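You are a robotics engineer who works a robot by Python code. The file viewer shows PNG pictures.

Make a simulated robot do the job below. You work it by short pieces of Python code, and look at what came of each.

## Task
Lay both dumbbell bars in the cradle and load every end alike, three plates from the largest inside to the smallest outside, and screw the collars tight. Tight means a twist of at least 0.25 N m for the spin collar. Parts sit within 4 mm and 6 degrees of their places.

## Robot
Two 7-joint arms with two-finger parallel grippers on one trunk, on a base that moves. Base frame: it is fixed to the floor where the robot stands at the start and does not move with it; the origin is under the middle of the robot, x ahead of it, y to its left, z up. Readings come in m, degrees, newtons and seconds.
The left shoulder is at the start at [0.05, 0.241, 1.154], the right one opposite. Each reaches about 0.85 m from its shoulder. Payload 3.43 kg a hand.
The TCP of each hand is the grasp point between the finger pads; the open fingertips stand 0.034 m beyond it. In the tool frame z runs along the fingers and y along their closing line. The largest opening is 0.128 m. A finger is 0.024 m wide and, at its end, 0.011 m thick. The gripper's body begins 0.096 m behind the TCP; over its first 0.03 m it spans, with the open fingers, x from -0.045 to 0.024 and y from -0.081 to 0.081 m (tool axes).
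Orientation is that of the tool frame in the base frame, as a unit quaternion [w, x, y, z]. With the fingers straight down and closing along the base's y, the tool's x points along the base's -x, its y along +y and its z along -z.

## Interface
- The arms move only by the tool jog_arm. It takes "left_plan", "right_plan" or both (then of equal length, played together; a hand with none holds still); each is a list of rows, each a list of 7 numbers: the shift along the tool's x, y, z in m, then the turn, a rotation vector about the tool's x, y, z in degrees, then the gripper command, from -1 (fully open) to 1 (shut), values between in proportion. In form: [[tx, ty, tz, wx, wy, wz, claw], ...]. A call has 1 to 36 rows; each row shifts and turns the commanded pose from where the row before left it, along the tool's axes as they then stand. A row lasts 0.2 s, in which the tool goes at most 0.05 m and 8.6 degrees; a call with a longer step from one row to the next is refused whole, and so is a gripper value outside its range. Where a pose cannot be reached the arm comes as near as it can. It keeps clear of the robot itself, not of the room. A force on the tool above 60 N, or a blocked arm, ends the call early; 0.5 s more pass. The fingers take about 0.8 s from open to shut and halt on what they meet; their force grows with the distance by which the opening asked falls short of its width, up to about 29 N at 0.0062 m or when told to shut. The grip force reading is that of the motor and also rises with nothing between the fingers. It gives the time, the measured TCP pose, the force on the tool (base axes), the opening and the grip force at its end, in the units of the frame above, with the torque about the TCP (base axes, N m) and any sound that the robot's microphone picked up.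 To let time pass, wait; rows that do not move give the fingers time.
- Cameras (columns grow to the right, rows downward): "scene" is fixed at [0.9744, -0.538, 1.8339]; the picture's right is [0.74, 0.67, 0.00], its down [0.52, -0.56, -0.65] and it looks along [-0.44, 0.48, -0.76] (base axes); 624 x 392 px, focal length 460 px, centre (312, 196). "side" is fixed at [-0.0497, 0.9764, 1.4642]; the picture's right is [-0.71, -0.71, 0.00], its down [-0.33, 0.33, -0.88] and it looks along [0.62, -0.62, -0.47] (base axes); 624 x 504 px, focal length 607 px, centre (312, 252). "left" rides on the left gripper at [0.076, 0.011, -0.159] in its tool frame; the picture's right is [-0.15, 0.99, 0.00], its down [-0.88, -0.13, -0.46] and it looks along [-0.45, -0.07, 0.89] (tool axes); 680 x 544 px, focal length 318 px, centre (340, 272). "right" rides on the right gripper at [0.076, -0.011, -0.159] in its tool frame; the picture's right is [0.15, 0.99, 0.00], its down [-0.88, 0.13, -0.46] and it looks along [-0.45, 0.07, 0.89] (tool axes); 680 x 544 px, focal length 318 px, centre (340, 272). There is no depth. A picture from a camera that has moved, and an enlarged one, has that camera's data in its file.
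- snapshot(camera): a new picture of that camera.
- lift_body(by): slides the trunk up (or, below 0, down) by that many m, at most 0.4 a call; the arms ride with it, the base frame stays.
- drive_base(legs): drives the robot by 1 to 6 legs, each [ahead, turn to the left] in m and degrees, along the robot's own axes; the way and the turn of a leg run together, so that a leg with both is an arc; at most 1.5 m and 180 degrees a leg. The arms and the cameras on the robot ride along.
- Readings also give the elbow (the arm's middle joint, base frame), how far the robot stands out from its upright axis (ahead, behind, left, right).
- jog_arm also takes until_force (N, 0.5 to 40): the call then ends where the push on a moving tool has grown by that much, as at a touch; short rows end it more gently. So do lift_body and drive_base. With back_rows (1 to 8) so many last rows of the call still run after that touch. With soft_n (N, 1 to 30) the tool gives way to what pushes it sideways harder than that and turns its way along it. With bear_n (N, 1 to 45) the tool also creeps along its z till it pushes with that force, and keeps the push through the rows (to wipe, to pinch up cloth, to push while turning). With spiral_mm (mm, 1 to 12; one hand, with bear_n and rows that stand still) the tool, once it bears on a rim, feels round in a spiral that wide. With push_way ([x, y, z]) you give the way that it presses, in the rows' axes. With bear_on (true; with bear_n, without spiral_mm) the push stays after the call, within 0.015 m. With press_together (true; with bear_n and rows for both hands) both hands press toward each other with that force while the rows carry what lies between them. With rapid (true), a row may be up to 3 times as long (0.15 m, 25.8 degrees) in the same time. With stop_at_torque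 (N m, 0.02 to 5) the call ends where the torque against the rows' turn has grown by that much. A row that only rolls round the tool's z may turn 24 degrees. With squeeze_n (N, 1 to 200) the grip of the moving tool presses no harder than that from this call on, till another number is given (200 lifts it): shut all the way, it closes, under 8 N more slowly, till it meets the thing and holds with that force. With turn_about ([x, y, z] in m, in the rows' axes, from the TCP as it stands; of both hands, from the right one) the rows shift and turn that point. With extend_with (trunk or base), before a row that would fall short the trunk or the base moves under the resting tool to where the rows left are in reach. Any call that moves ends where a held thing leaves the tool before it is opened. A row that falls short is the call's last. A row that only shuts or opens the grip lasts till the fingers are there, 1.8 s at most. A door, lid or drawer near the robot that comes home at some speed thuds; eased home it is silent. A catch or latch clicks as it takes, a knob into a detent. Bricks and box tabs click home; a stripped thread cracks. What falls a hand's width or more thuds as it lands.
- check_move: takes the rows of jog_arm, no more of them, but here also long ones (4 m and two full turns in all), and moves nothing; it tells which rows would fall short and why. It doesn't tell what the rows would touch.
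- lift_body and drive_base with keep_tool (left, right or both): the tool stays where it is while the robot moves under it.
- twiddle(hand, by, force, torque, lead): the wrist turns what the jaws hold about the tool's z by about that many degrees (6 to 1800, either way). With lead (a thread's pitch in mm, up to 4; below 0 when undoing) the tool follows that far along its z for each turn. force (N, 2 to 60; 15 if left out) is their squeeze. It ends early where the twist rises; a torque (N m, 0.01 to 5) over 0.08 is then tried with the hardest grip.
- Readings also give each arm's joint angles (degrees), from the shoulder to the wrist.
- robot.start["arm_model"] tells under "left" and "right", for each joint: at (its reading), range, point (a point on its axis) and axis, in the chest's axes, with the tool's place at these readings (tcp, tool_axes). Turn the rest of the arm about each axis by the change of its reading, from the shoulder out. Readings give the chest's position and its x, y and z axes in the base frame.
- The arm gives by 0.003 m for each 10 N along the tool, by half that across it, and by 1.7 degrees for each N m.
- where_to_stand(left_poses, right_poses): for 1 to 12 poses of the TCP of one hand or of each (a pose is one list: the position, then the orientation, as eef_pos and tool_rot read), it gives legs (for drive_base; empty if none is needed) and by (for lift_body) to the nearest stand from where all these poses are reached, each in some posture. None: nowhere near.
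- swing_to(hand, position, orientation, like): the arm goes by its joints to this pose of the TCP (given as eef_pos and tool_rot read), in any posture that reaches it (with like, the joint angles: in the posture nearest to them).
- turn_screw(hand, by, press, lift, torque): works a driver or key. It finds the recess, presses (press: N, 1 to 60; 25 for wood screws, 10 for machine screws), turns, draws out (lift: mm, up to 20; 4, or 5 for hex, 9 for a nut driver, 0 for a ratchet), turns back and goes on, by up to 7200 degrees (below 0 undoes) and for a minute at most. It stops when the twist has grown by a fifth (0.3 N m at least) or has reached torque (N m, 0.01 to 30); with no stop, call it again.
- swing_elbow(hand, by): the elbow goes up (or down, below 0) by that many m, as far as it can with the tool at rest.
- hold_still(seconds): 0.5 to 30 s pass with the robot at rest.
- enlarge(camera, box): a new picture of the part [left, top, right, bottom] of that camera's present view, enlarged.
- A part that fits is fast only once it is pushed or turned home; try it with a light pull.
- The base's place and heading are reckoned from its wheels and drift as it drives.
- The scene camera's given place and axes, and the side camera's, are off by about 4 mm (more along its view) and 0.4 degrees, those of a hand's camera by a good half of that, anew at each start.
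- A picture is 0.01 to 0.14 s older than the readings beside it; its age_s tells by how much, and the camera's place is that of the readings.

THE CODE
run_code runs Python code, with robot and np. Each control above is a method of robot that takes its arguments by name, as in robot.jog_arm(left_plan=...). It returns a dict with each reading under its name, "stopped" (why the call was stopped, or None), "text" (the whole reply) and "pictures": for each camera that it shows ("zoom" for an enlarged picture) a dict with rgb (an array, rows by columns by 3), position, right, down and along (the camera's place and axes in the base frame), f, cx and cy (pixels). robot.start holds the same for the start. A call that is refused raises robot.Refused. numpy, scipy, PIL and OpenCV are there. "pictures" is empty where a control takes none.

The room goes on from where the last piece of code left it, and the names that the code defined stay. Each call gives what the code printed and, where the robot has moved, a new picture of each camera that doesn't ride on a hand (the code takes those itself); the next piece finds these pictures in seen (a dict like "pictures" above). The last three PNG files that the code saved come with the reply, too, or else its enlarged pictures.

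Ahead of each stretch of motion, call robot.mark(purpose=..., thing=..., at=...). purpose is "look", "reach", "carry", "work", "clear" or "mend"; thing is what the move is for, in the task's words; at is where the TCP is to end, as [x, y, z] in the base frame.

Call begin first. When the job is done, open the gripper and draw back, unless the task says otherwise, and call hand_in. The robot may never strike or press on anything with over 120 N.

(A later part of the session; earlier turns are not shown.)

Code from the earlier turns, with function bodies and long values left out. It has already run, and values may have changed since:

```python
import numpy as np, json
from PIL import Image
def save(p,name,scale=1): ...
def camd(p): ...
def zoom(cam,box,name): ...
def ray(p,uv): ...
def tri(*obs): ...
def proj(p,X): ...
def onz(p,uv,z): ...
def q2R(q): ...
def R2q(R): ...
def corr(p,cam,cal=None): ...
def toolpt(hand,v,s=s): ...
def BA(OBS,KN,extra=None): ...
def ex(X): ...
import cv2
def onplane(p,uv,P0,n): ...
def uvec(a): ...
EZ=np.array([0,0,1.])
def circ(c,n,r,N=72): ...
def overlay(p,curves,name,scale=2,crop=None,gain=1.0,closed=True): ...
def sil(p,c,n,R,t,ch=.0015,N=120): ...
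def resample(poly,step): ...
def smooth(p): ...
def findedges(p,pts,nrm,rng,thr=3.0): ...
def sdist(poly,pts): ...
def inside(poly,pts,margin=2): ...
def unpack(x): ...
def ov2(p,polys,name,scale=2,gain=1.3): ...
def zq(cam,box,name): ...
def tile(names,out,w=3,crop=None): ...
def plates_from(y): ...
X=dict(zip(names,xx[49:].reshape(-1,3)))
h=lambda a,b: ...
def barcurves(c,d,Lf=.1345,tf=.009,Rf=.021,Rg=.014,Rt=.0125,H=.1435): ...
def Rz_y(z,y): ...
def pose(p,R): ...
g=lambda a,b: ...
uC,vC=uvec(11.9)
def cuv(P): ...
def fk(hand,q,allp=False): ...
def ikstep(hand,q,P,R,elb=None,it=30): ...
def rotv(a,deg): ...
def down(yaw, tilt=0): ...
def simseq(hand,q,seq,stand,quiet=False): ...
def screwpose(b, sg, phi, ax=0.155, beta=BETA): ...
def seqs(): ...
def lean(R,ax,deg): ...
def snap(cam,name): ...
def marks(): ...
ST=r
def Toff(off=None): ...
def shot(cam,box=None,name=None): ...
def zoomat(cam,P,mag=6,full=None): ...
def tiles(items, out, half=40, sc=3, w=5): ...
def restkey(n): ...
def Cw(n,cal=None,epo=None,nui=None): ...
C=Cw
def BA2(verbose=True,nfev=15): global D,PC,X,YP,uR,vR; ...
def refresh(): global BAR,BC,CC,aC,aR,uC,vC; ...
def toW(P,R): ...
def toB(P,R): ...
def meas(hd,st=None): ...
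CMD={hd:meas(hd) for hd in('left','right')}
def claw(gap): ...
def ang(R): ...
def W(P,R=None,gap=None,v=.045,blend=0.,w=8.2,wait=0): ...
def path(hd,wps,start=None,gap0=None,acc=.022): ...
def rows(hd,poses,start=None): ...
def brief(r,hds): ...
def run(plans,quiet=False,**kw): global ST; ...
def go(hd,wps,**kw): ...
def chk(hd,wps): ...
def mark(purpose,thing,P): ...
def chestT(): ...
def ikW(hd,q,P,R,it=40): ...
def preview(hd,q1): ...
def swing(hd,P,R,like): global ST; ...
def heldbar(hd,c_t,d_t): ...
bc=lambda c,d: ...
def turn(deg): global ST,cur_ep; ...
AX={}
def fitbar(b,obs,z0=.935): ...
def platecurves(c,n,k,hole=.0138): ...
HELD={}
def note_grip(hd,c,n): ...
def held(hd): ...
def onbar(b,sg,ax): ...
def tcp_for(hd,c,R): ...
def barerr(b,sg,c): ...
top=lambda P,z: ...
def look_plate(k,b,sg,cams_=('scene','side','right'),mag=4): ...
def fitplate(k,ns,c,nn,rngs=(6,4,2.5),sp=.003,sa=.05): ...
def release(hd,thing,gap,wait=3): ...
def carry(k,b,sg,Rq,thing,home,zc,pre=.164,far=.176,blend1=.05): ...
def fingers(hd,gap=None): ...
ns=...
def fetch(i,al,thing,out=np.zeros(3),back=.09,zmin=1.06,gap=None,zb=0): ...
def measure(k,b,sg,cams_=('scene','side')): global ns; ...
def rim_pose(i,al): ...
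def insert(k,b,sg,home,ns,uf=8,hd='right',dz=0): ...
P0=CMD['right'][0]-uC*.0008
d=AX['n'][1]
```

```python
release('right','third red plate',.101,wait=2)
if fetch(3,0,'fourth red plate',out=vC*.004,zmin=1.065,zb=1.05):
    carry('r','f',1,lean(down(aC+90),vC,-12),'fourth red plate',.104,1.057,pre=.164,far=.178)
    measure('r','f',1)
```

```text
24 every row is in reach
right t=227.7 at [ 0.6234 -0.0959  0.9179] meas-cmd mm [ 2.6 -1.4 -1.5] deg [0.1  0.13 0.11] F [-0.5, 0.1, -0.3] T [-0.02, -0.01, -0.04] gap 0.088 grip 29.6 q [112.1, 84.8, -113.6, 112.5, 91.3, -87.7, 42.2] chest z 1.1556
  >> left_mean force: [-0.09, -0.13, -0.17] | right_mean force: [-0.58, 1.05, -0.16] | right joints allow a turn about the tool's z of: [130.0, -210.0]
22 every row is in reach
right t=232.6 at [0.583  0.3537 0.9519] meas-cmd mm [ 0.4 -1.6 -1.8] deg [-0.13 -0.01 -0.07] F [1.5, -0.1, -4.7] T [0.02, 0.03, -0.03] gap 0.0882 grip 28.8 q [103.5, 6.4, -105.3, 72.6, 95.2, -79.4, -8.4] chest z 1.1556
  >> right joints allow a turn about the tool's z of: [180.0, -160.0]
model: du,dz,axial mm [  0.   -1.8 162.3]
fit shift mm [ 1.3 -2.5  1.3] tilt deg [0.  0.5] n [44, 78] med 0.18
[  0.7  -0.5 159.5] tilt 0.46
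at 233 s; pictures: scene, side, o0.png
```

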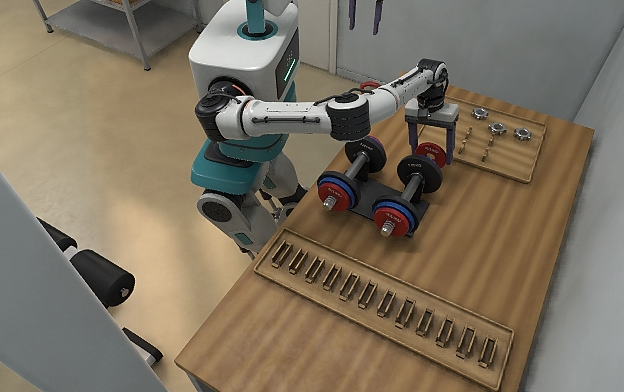

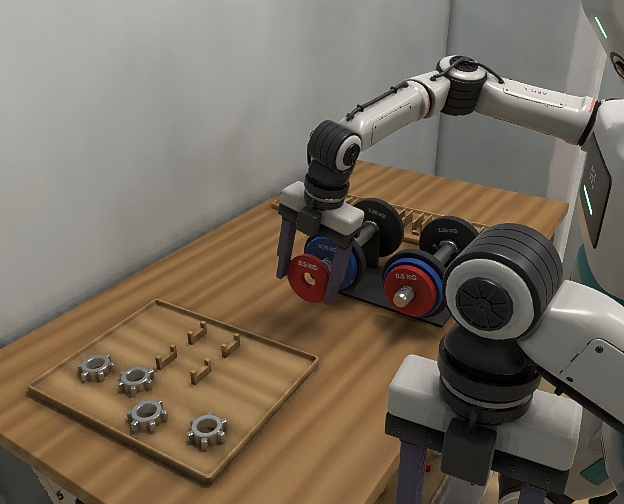

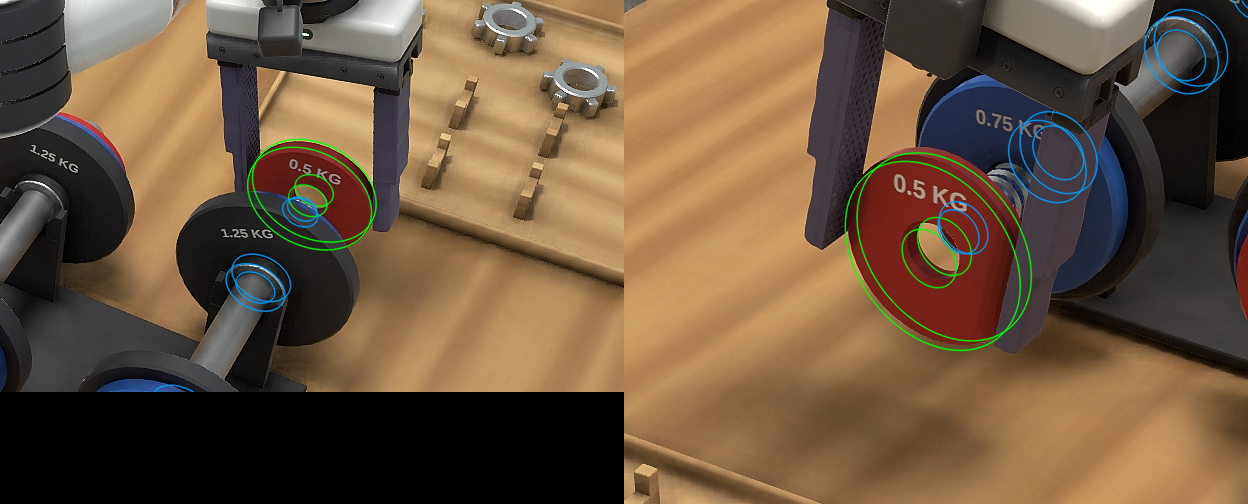

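```python
r=insert('r','f',1,.1035,ns[:2])
def collarcurves(c,n,e1,h_=.020):
    # c: middle of the collar, n: its axis, e1: direction of one spoke
    n=n/np.linalg.norm(n); e1=e1-n*(e1@n); e1/=np.linalg.norm(e1); out=[circ(c+n*h_/2,n,.0135),circ(c+n*h_/2,n,.020),circ(c-n*h_/2,n,.020)]
    for j in range(6):
        a=rotv(n,60*j)@e1; b=np.cross(n,a)
        out.append(np.array([c+a*r_+b*w_+n*z_ for r_,w_,z_ in[(.021,-.0033,.007),(.028,-.0033,.007),(.028,-.0033,-.007),(.028,.0033,-.007),(.028,.0033,.007),(.028,-.0033,.007),(.028,.0033,.007),(.021,.0033,.007)]]))
    return out
# unroll the collars' top view to find the spokes
def topview(p,c,half=.036,N=240):
    gx,gy=np.meshgrid(np.linspace(-half,half,N),np.linspace(half,-half,N)); P=np.stack([c[0]+gx,c[1]+gy,np.full_like(gx,c[2])],-1)
    uv=proj(p,P)-.5; return cv2.remap(np.asarray(p['rgb']).astype(np.uint8),uv[...,0].astype(np.float32),uv[...,1].astype(np.float32),cv2.INTER_CUBIC)
rowsI=[]
for cam in('side','scene'):
    ims=[]
    for k in range(1,5):
        n=zoomat(cam,X[f'col{k}'],6); im=topview(C(n),X[f'col{k}']-EZ*.003,N=300); cv2.drawMarker(im,(150,150),(0,255,0),cv2.MARKER_CROSS,9,1); ims.append(im)
    rowsI.append(np.hstack(ims))
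Image.fromarray(np.vstack(rowsI)).save('o0.png')
```

```text
fit shift mm [ 1.3 -2.5  1.3] tilt deg [0.  0.5] n [44, 78] med 0.18
du,dz,ax [  0.7  -0.5 159.5]
right t=235.3 at [0.5928 0.3006 0.9519] meas-cmd mm [-1.   0.1 -1.4] deg [0.08 0.26 0.03] F [1.0, 2.6, -5.7] T [0.02, 0.04, -0.01] gap 0.0882 grip 28.8 q [105.7, 16.6, -106.6, 84.8, 94.3, -78.1, -6.7] chest z 1.1532
  >> right joints allow a turn about the tool's z of: [180.0, -160.0]
now [ -0.9  -0.6 105.6]
at 235 s; pictures: scene, side, o0.png
```

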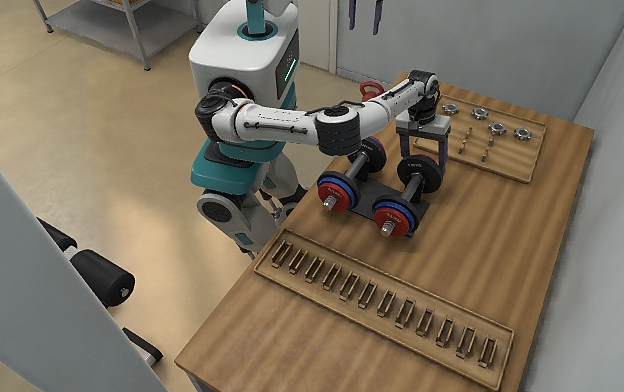

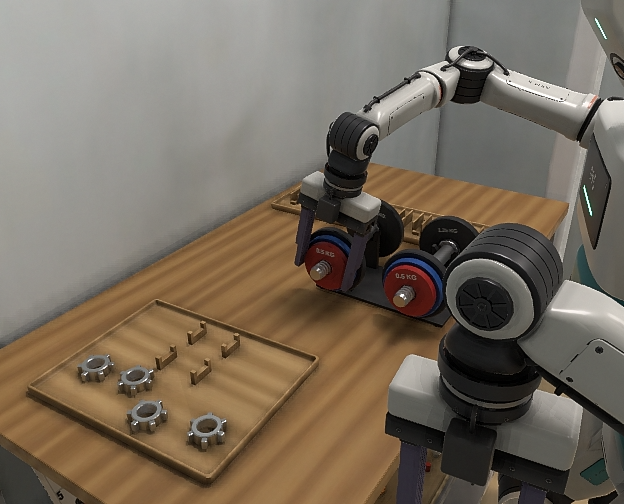

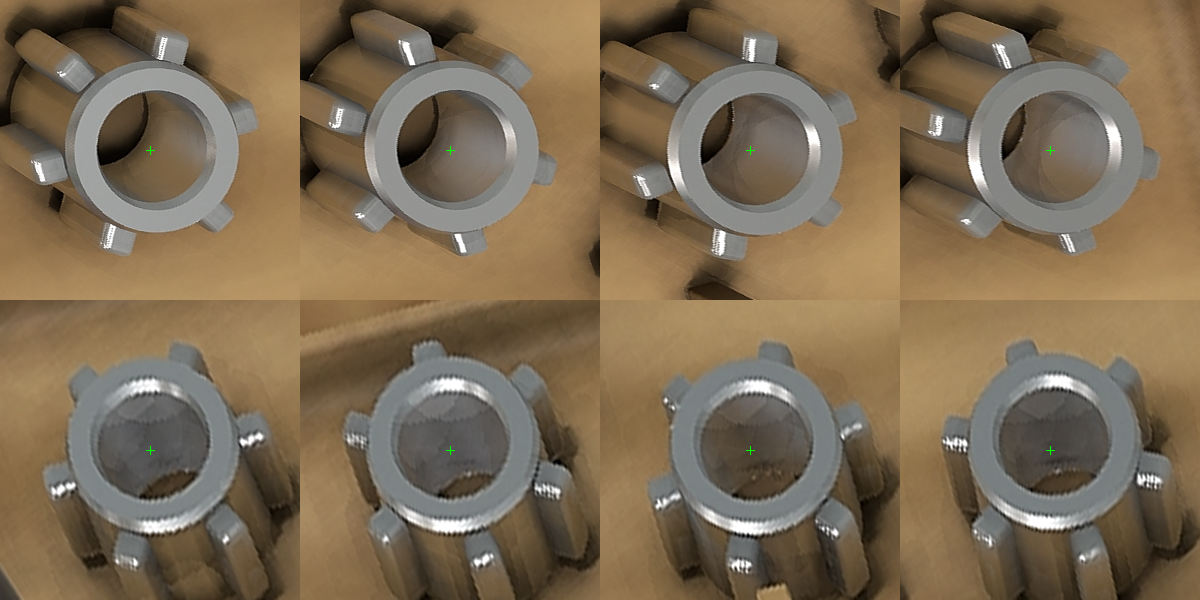

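```python
SPK={1:15.6,2:45.6,3:21.3,4:48.8}
COL={k:X[f'col{k}']-EZ*.010 for k in range(1,5)}; print(COL)
cs2=sum([collarcurves(COL[k],EZ,uvec(SPK[k])[0]) for k in COL],[])
n=zoomat('side',(COL[1]+COL[3])/2,3.5); overlay(C(n),cs2,'o0.png',2)
n=zoomat('scene',(COL[1]+COL[4])/2,5); overlay(C(n),cs2,'o1.png',2)
```

```text
{1: array([0.4862, 0.644 , 0.865 ]), 2: array([0.5694, 0.6857, 0.8651]), 3: array([0.6468, 0.6576, 0.865 ]), 4: array([0.7171, 0.6847, 0.8647])}
at 235 s; pictures: o0.png, o1.png
```

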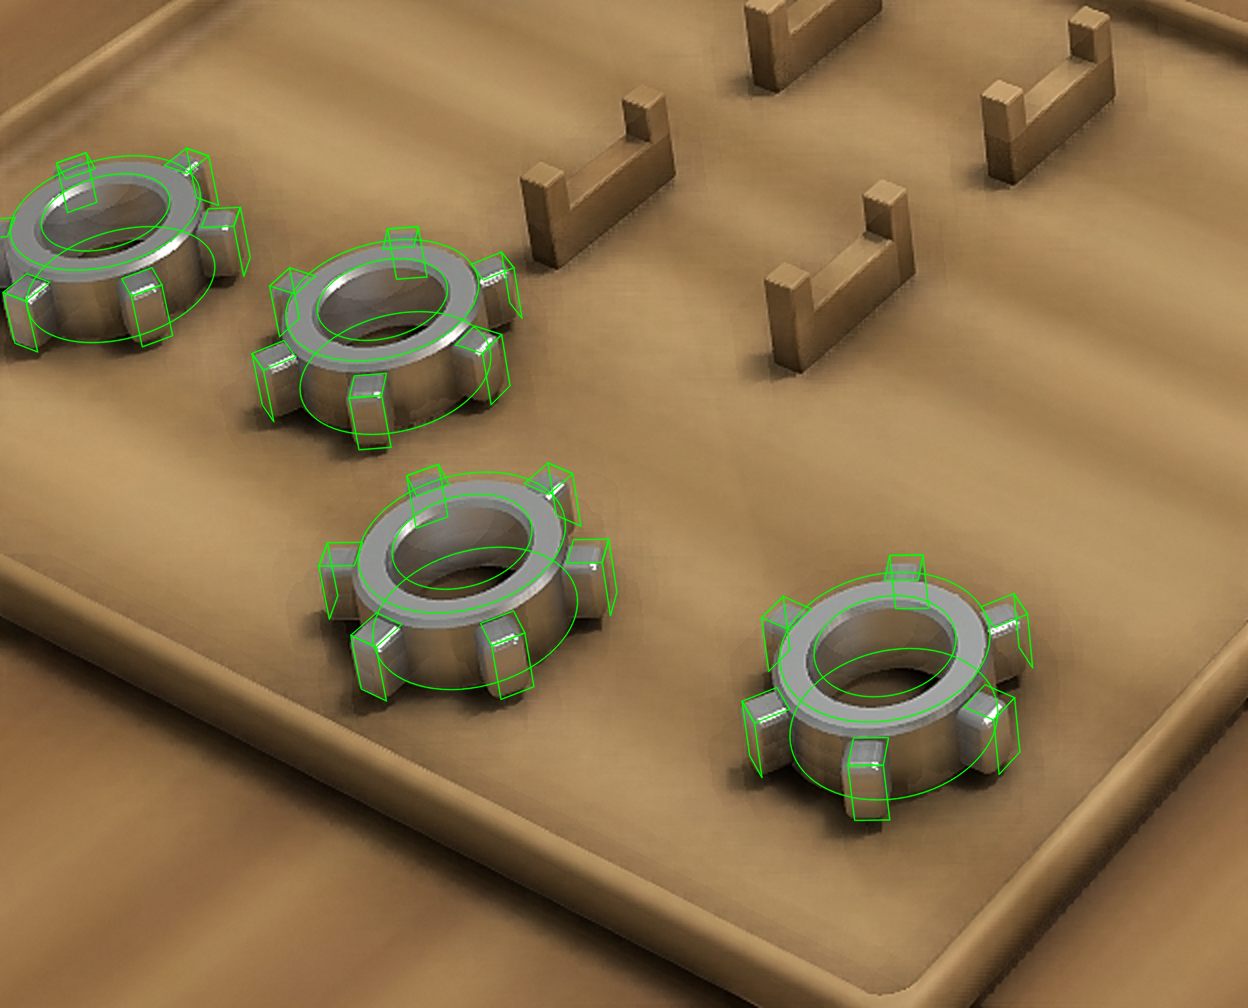

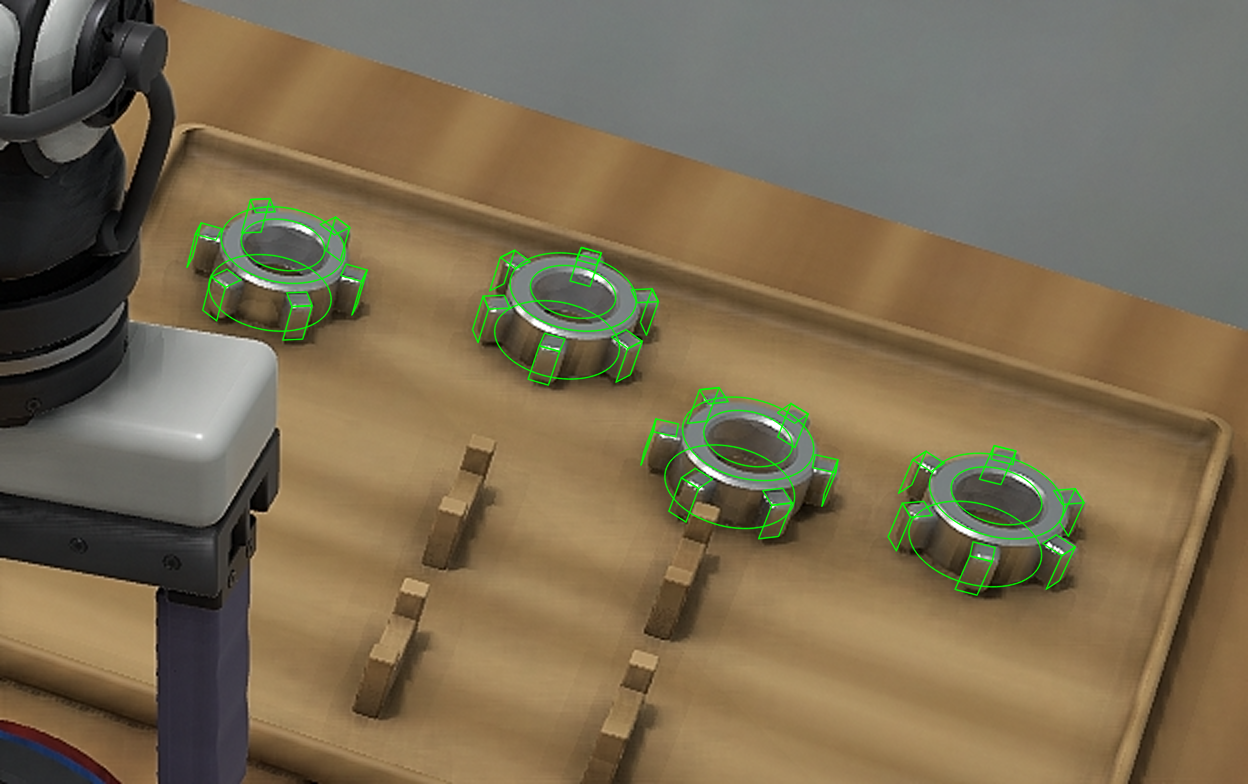

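```python
for k in COL: COL[k][2]=.8642
def ctool(beta,short=.002):
    b=np.radians(beta); cx=.004 if beta>15 else .002
    return np.array([cx,0,.034-(.009-short-(.012-cx)*np.sin(b))/np.cos(b)])
def colpose(k,psi,beta):
    R=down(psi,beta); return COL[k]-R@ctool(beta),R
def screwR(b,sg,phi,beta):
    inw=-sg*AX[b][1]; z=inw*np.cos(np.radians(beta))-EZ*np.sin(np.radians(beta)); x=EZ*np.cos(np.radians(beta))+inw*np.sin(np.radians(beta))
    return rotv(inw,phi)@np.stack([x,np.cross(z,x),z],1)
def screwpose(b,sg,phi,ax=.155,beta=25,short=.002):
    R=screwR(b,sg,phi,beta); return onbar(b,sg,ax)-R@ctool(beta,short),R
qR=ST['right_joint angles']; qL=ST['left_joint angles']
for Hh,k,psi,beta in[(62,1,45.6,25),(78,2,75.6,15)]:
    q=simseq('right',qR,[(f'c{k} H{Hh}',*colpose(k,psi,beta))],(.111,.085,Hh,1.155))
    st=(.111,.085,11.9,1.155); b='n' if k==1 else 'f'
    seq=[(f'{b} ax{ax} {ph}',*screwpose(b,-1,ph,ax,be)) for ax,ph,be in ([(.16,-60,25),(.155,60,25),(.12,-60,25),(.12,60,25)] if k==1 else [(.16,-50,15),(.155,30,15),(.15,-35,10),(.15,25,10),(.12,-35,10),(.12,25,10)])]
    simseq('right',q,seq,st)
for k,psi,beta in[(3,51.3,25),(3,-8.7,25),(4,18.8,32)]:
    q=simseq('left',qL,[(f'c{k}',*colpose(k,psi,beta))],st); b='n' if k==3 else 'f'
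    seq=[(f'{b} ax{ax} {ph}',*screwpose(b,1,ph,ax,be)) for ax,ph,be in ([(.16,-60,25),(.155,60,25),(.12,-60,25),(.12,60,25)] if k==3 else [(.16,-25,32),(.155,70,32),(.15,-30,10),(.15,30,10),(.12,-30,10),(.12,30,10)])]
    simseq('left',q,seq,st)
```

```text
c1 H62         [ 86  12 -93  64  65 -76  72] margin 35 err 0.0 0.0 elbow [ 0.36 -0.29 -0.02]
n ax0.16 -60   [ 50  92 -86 117 164 -39  -8] margin 0 err 51.8 54.5 elbow [ 0.06 -0.55 -0.01]
n ax0.155 60   [ 48  59 -60  81 148 -92 142] margin 15 err 0.0 19.9 elbow [ 0.18 -0.5  -0.11]
n ax0.12 -60   [-23  56   7 124 124 -46  43] margin 20 err 0.0 0.0 elbow [ 0.   -0.5  -0.17]
n ax0.12 60    [ 39  53 -45  85 140 -91 150] margin 22 err 0.0 0.0 elbow [ 0.18 -0.48 -0.14]
c2 H78         [ 86  37 -88  55  82 -73  20] margin 41 err 0.0 0.0 elbow [ 0.31 -0.41 -0.02]
f ax0.16 -50   [ 33  45 -25  73 129 -75  45] margin 34 err 0.0 0.0 elbow [ 0.19 -0.45 -0.18]
f ax0.155 30   [  54   33  -35   43  123 -102  117] margin 13 err 0.0 0.0 elbow [ 0.27 -0.4  -0.14]
f ax0.15 -35   [ 35  34 -14  65 118 -89  61] margin 26 err 0.0 0.0 elbow [ 0.21 -0.41 -0.2 ]
f ax0.15 25    [ 48  32 -26  48 121 -99 114] margin 15 err 0.0 0.0 elbow [ 0.26 -0.4  -0.16]
f ax0.12 -35   [ 34  31 -13  69 115 -86  64] margin 28 err 0.0 0.0 elbow [ 0.21 -0.4  -0.21]
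f ax0.12 25    [ 46  31 -25  53 120 -96 116] margin 19 err 0.0 0.0 elbow [ 0.26 -0.39 -0.18]
c3             [  88   44  -95   64 -111   71 -115] margin 43 err 0.0 0.0 elbow [ 0.29  0.44 -0.01]
n ax0.16 -60   [ 64  59 -84  87 -23  80 -43] margin 35 err 0.0 0.0 elbow [ 0.21  0.5  -0.08]
n ax0.155 60   [ -15   75  -13  126  -31   28 -157] margin 14 err 0.0 0.0 elbow [ 0.05  0.54 -0.09]
n ax0.12 -60   [ 48  52 -60  89 -36  79 -31] margin 35 err 0.0 0.0 elbow [ 0.21  0.48 -0.13]
n ax0.12 60    [  -9   65  -16  129  -57   28 -135] margin 15 err 0.0 0.0 elbow [ 0.05  0.52 -0.14]
c3             [  79   52  -79   57  -90   64 -172] margin 0 err 0.0 0.0 elbow [ 0.26  0.47 -0.04]
n ax0.16 -60   [ 65  59 -85  87 -22  80 -43] margin 35 err 0.0 0.0 elbow [ 0.21  0.5  -0.07]
n ax0.155 60   [ -15   75  -14  126  -30   28 -158] margin 14 err 0.0 0.0 elbow [ 0.05  0.54 -0.09]
n ax0.12 -60   [ 48  52 -60  89 -36  79 -31] margin 35 err 0.0 0.0 elbow [ 0.21  0.48 -0.13]
n ax0.12 60    [  -9   65  -16  129  -56   28 -135] margin 15 err 0.0 0.0 elbow [ 0.05  0.52 -0.14]
c4             [  83   41  -90   46  -99   52 -165] margin 7 err 0.0 0.0 elbow [ 0.3   0.43 -0.03]
f ax0.16 -25   [  93  -23  -76    2  -66  115 -157] margin 0 err 263.0 264.1 elbow [0.33 0.1  0.02]
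f ax0.155 70   [  28  -23  -96    2  -85  107 -172] margin 0 err 565.1 555.6 elbow [ 0.18  0.1  -0.25]
f ax0.15 -30   [  90  -23  -60    2  -50  115 -172] margin 0 err 347.7 1231.3 elbow [0.33 0.1  0.01]
f ax0.15 30    [  90  -23  -86    2  -73  115 -172] margin 0 err 193.0 499.2 elbow [0.33 0.1  0.  ]
f ax0.12 -30   [  99  -23  -70    2  -49  115 -171] margin 0 err 325.3 329.9 elbow [0.32 0.1  0.05]
f ax0.12 30    [  82  -23  -88    2  -65  115 -172] margin 0 err 197.8 315.7 elbow [ 0.32  0.1  -0.04]
at 235 s; pictures: none, as the robot has not moved
```

```python
def preturn(P,R,deg):
    Pc,_=chestT(); Rz=rotv(EZ,-deg); c0=Pc*[1,1,0]; return Rz@(P-c0)+c0,Rz@R
release('right','fourth red plate',.101,wait=2)
Pk,Rk=colpose(1,45.6,25); dturn=34
Pa,Ra=preturn(Pk-Rk[:,2]*.06+EZ*.11,Rk,dturn); print(Pa)
mark('reach','first spin collar',Pk)
P0,R0=CMD['right']
wp=[W(P0-R0[:,2]*.025+vC*.004,v=.018,blend=.01),W(P0-R0[:,2]*.095+vC*.01,v=.035,blend=.025),W(Pa+EZ*.01,Ra,gap=.075)]
chk('right',wp); r=go('right',wp)
if not r['stopped']:
    turn(dturn)
    cs2=sum([collarcurves(COL[k],EZ,uvec(SPK[k])[0],.018) for k in COL],[])
    n=shot('right'); overlay(C(n),cs2+[X['tc2']],'o0.png',1.5,crop=(0,0,680,400))
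```

```text
[0.6872 0.324  1.0575]
16 rows; every row is in reach
right t=240.3 at [0.6886 0.3222 1.0665] meas-cmd mm [ 1.4 -1.8 -1. ] deg [ 0.11  0.18 -0.02] F [0.9, 0.1, 0.4] T [0.0, 0.04, -0.01] gap 0.0752 grip 0.0 q [114.8, 11.9, -107.4, 67.1, 93.5, -80.1, 70.4] chest z 1.1524
  >> right joints allow a turn about the tool's z of: [100.0, -240.0]
[0.0923, 0.1025, 61.8] [0.0934, 0.1022, 1.1524]
left t=242.3 at [-0.209   0.5654  1.0307] meas-cmd mm [0. 0. 0.] deg [0. 0. 0.] F [0.2, 0.8, 0.7] T [0.02, 0.01, 0.01] gap 0.0746 grip 0.1 q [103.1, 102.5, -78.0, 119.1, -79.9, 112.9, -81.8] chest z 1.1524
right t=242.3 at [0.4654 0.6173 1.0651] meas-cmd mm [0. 0. 0.] deg [0. 0. 0.] F [0.6, 0.8, 0.7] T [0.02, 0.03, 0.03] gap 0.0752 grip 0.0 q [114.6, 11.8, -107.4, 67.0, 93.4, -80.2, 70.3] chest z 1.1524
at 242 s; pictures: scene, side, o0.png
```

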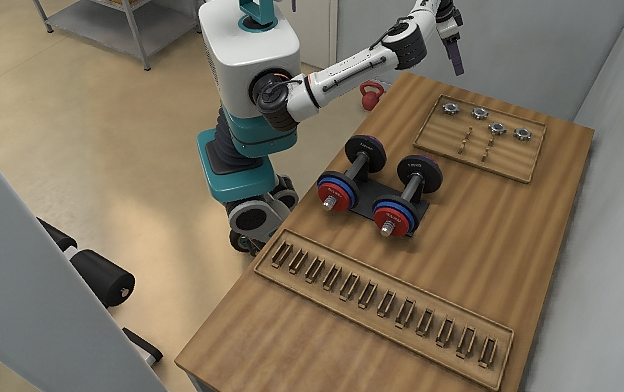

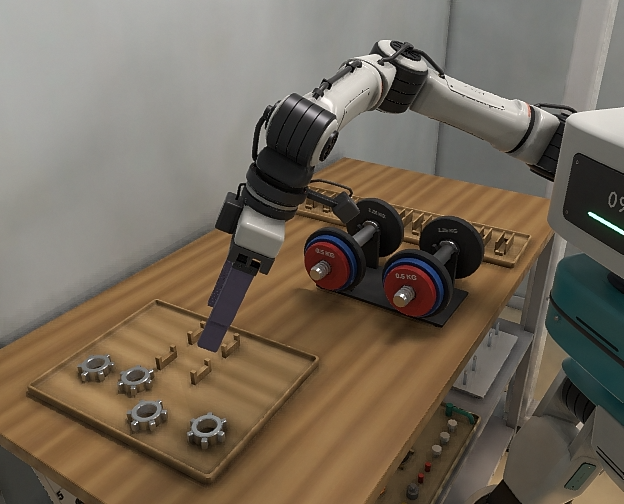

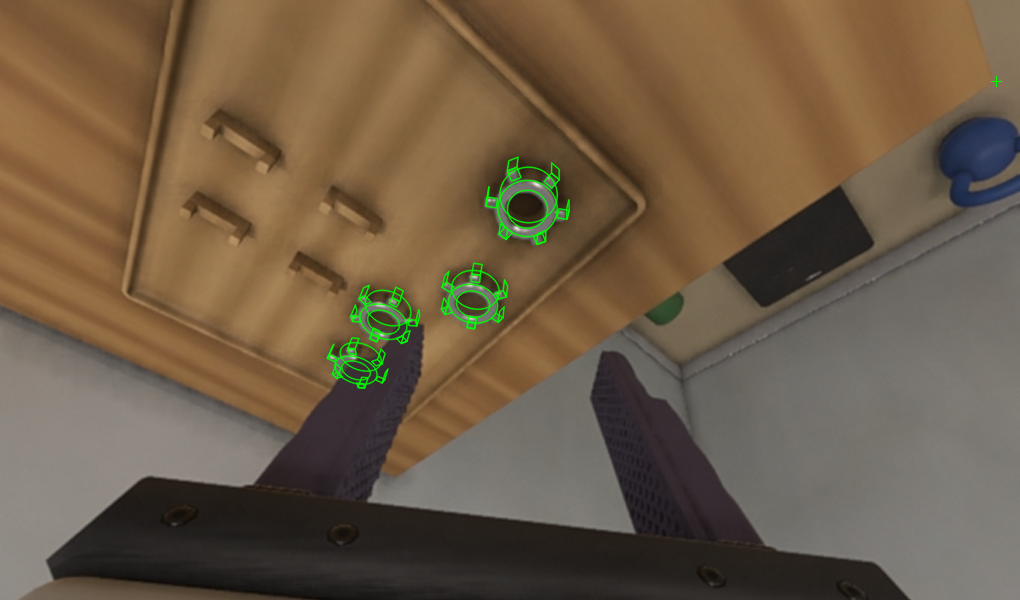

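```python
go('right',[W(Pk-Rk[:,2]*.05,Rk,v=.04,blend=.02),W(Pk-Rk[:,2]*.02,v=.015,wait=1)])
def fingerbox(hd,P=None,R=None,gap=None):
    if P is None: P,R=meas(hd)
    g_=(gap or ST[hd+'_finger_gap'])/2; out=[]
    for sg in(-1,1):
        for y in(g_,g_+.011): out.append((np.array([P+R@np.array([x,sg*y,z]) for x,z in[(-.012,-.008),(-.012,.034),(.012,.034),(.012,-.008)]]),(255,255,0)))
    return out
def pair(P,curves,cams_=('scene','side'),mags=(6,6),name='o0.png',sc=1.4):
    ims=[];nn=[]
    for cam,m in zip(cams_,mags):
        n=zoomat(cam,P,m); nn.append(n); ims.append(overlay(C(n),curves,None,sc,gain=1.2))
    Hh=max(i.shape[0] for i in ims)
    Image.fromarray(np.hstack([np.pad(i,((0,Hh-i.shape[0]),(0,0),(0,0))) for i in ims])).save(name); return nn
pair(COL[1]+EZ*.025,fingerbox('right'))
n=zoomat('right',COL[1],2.5); overlay(C(n),fingers('right')+collarcurves(COL[1],EZ,uvec(SPK[1])[0],.018),'o1.png',1.5)
```

```text
right t=244.1 at [0.4736 0.6343 0.9112] meas-cmd mm [-0.3  2.8 -0. ] deg [-0.16  0.05  0.04] F [-1.1, 0.0, -1.1] T [-0.03, -0.01, -0.02] gap 0.0752 grip 0.0 q [100.0, 10.4, -113.4, 66.3, 83.2, -67.1, 76.5] chest z 1.1521
  >> right joints allow a turn about the tool's z of: [90.0, -250.0]
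at 244 s; pictures: scene, side, o0.png, o1.png
```

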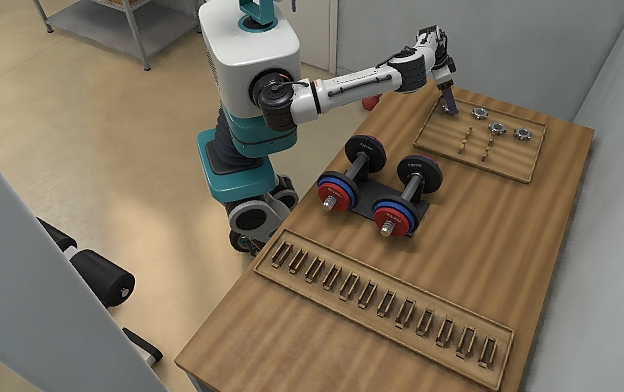

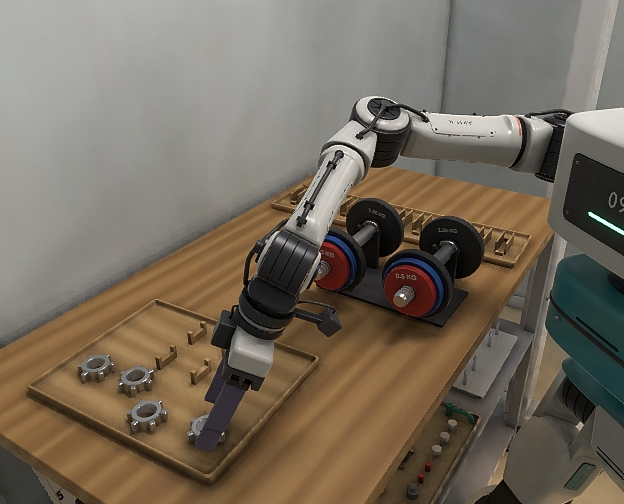

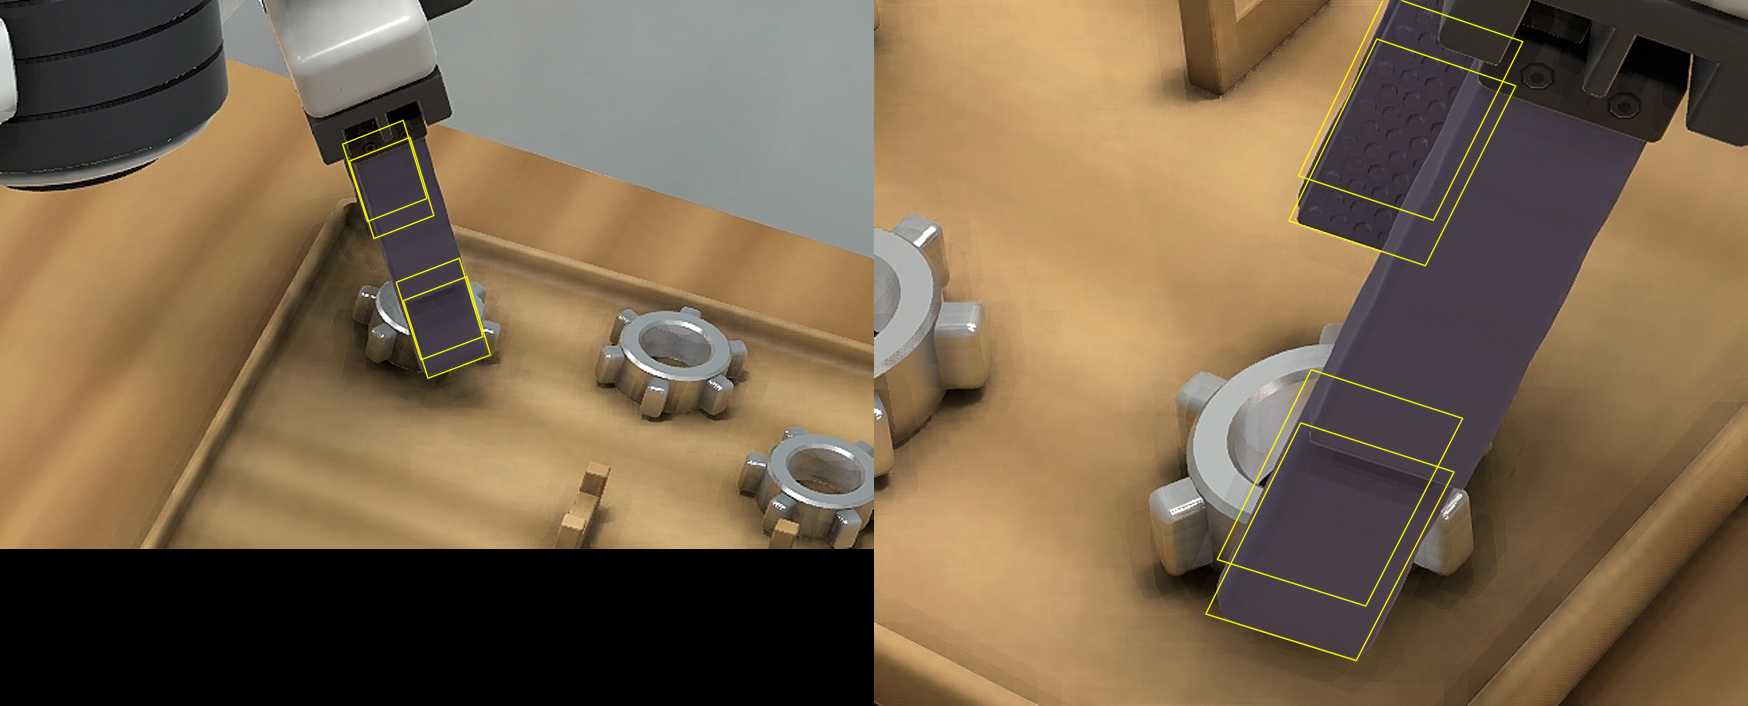

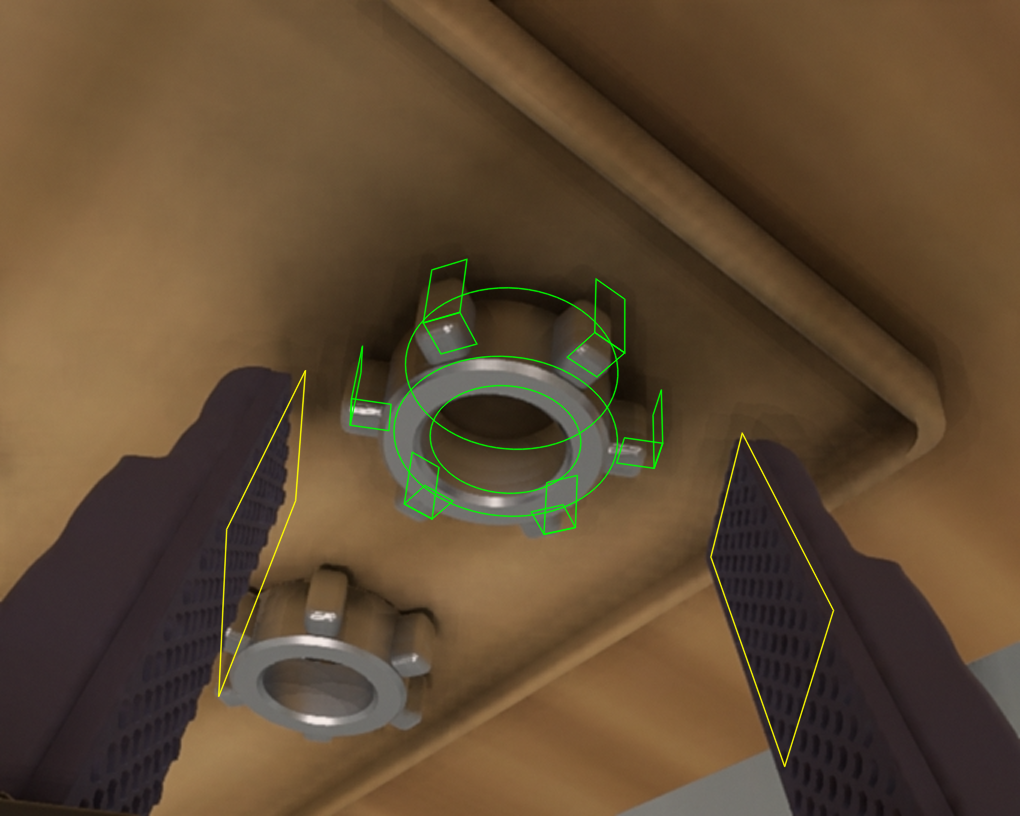

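```python
r=go('right',[W(Pk,v=.008),W(Pk,gap=0,wait=3)])
HELD['right']=[ctool(25),Rk.T@EZ]
print(robot.check_move(right_plan=rows('right',path('right',[W(Pk+EZ*.165-uvec(54)[0]*.06)])))['text'])
pair(COL[1]+EZ*.015,collarcurves(COL[1],EZ,uvec(SPK[1])[0],.018))
```

```text
right t=246.1 at [0.4789 0.6389 0.893 ] meas-cmd mm [-0.9  1.4 -0.1] deg [ 0.11 -0.23 -0.03] F [-0.5, 1.0, 0.5] T [-0.04, 0.04, -0.03] gap 0.0556 grip 29.1 q [98.8, 9.4, -115.5, 64.1, 83.5, -64.5, 76.0] chest z 1.1505
  >> left_mean force: [0.01, 0.03, -0.09] | right_mean force: [0.31, -0.38, 0.23] | right joints allow a turn about the tool's z of: [100.0, -240.0]
every row is in reach
at 246 s; pictures: scene, side, o0.png
```

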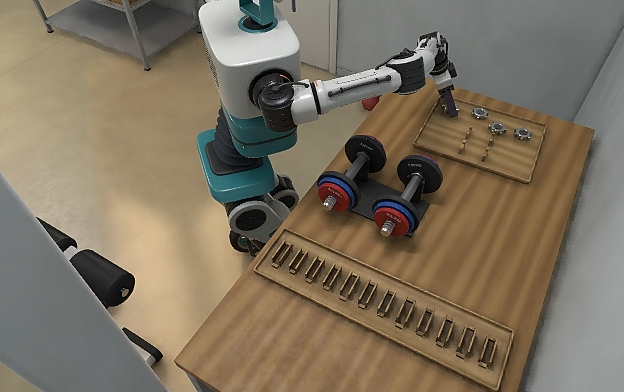

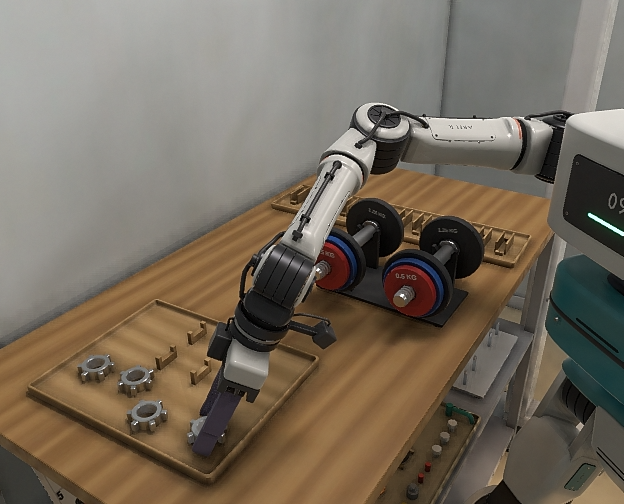

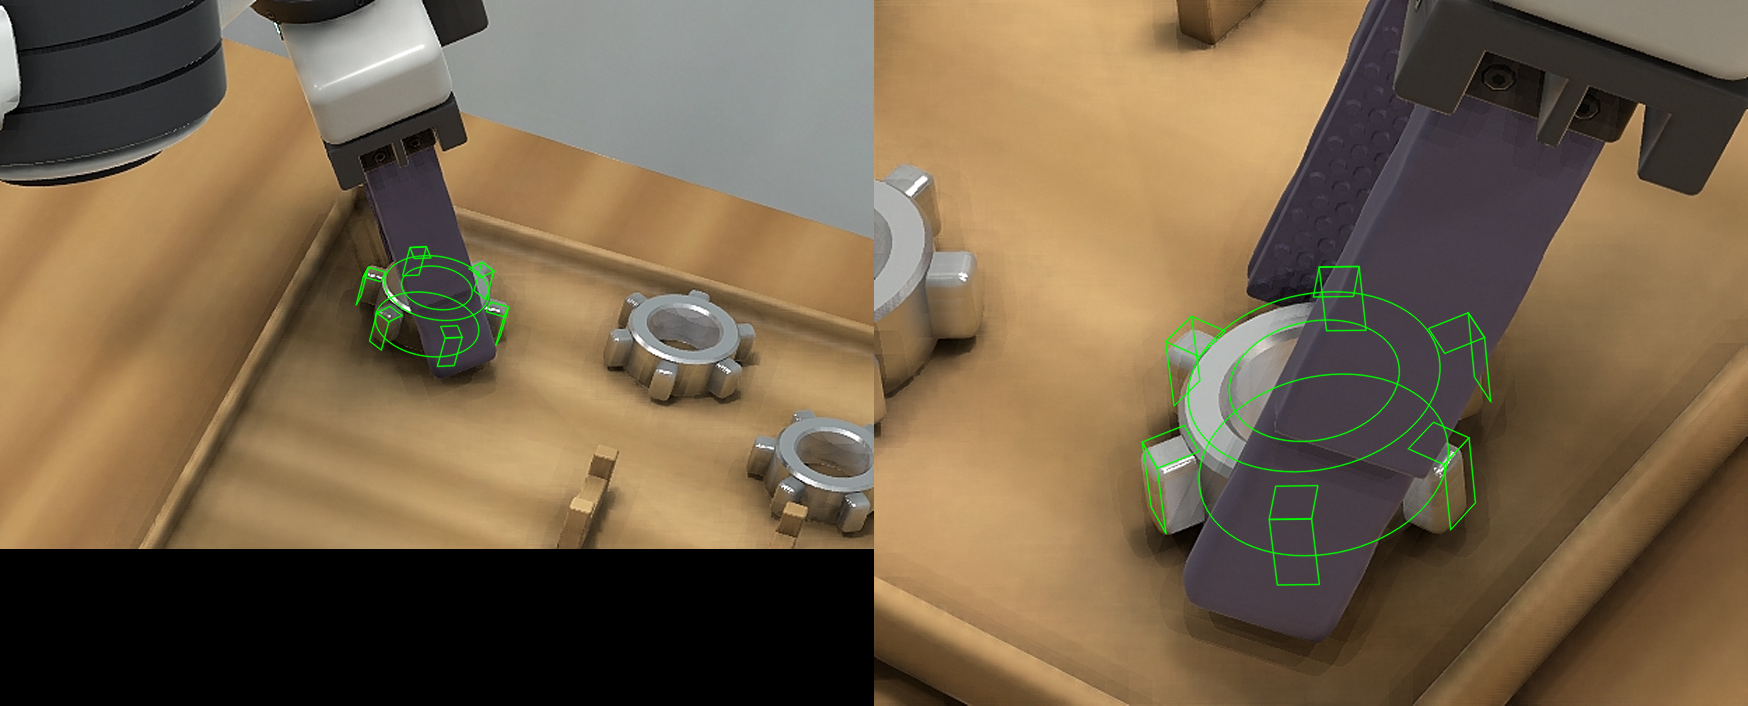

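```python
dturn=11.9-61.8
Ps,Rs=screwpose('n',-1,0,.175,25); Pa,Ra=preturn(Ps+EZ*.115,Rs,dturn); print(Pa,ang(Ra@Rk.T))
wp=[W(Pk+EZ*.13,v=.03,blend=.05),W(Pa,Ra)]
chk('right',wp)
q=np.array(ST['right_joint angles'])
for p,R,_ in path('right',wp)[::3]:
    q,ep,er,el=ikW('right',q,p,R,it=8); print(np.round(q),round(ep*1000,1),np.round(el,2))
```

```text
[0.4727 0.3274 1.0585] 111.13773210525068
20 rows; every row is in reach
[ 100.   11. -113.   65.   83.  -67.   75.] 0.0 [ 0.36 -0.28  0.04]
[ 106.   12. -108.   65.   87.  -75.   71.] 0.0 [ 0.35 -0.29  0.08]
[ 108.   20. -101.   69.   97.  -81.   75.] 0.0 [ 0.33 -0.33  0.09]
[106.  35. -95.  79. 109. -83.  86.] 0.0 [ 0.31 -0.4   0.07]
[102.  51. -89.  89. 122. -81.  95.] 0.0 [ 0.26 -0.47  0.04]
[ 95.  68. -85.  99. 136. -76. 102.] 0.0 [ 0.19 -0.52  0.01]
[ 87.  84. -84. 109. 151. -70. 102.] 0.0 [ 0.1  -0.55 -0.  ]
at 246 s; pictures: scene, side
```

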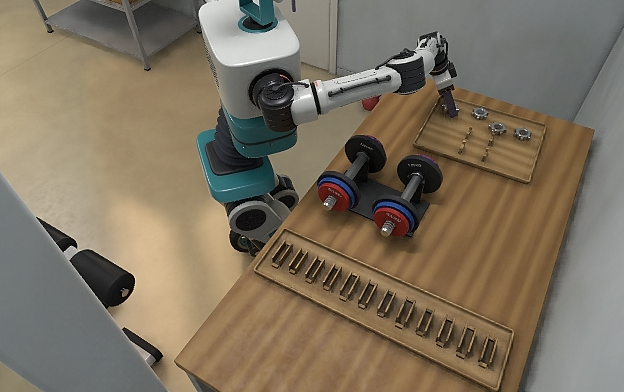

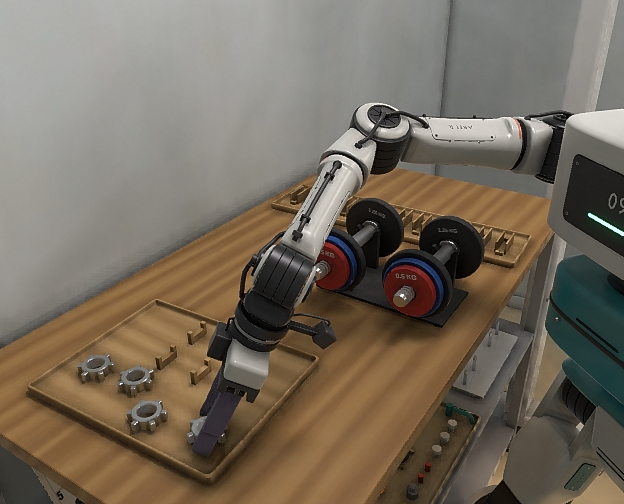

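```python
mark('carry','first spin collar',screwpose('n',-1,-60,.152,25)[0])
r=go('right',wp)
if not r['stopped']:
    turn(dturn)
    print(ST['right_elbow'])
    Ps,Rs=screwpose('n',-1,-60,.165,25)
    chk('right',[W(Ps,Rs,v=.02)])
    c,nn=held('right'); e1=meas('right')[1][:,1]
    pair(c,collarcurves(c,nn,e1,.018)+fingerbox('right'),mags=(5,6))
```

```text
right t=250.7 at [0.4717 0.3303 1.0563] meas-cmd mm [-1.   2.9 -2.2] deg [ 0.02 -0.12  0.14] F [0.5, -0.1, -2.0] T [-0.01, -0.06, -0.03] gap 0.0556 grip 29.6 q [93.3, 85.9, -92.3, 109.9, 152.9, -68.3, 101.7] chest z 1.1523
  >> right joints allow a turn about the tool's z of: [70.0, -270.0]
[0.0899, 0.1013, 13.1] [0.0923, 0.1033, 1.1523]
left t=253.4 at [0.2427 0.6341 1.0291] meas-cmd mm [0. 0. 0.] deg [0. 0. 0.] F [-0.1, -0.3, -0.6] T [0.0, -0.01, 0.01] gap 0.0746 grip 0.1 q [103.0, 102.5, -77.9, 119.0, -80.0, 112.9, -81.8] chest z 1.1523
right t=253.4 at [ 0.5121 -0.034   1.0588] meas-cmd mm [0. 0. 0.] deg [0. 0. 0.] F [0.2, -0.2, -2.0] T [-0.09, 0.0, -0.01] gap 0.0556 grip 29.1 q [93.1, 86.1, -92.2, 110.0, 153.0, -68.1, 101.7] chest z 1.1523
[0.3022, -0.4137, 1.1536]
9 rows; every row is in reach
at 253 s; pictures: scene, side, o0.png
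```

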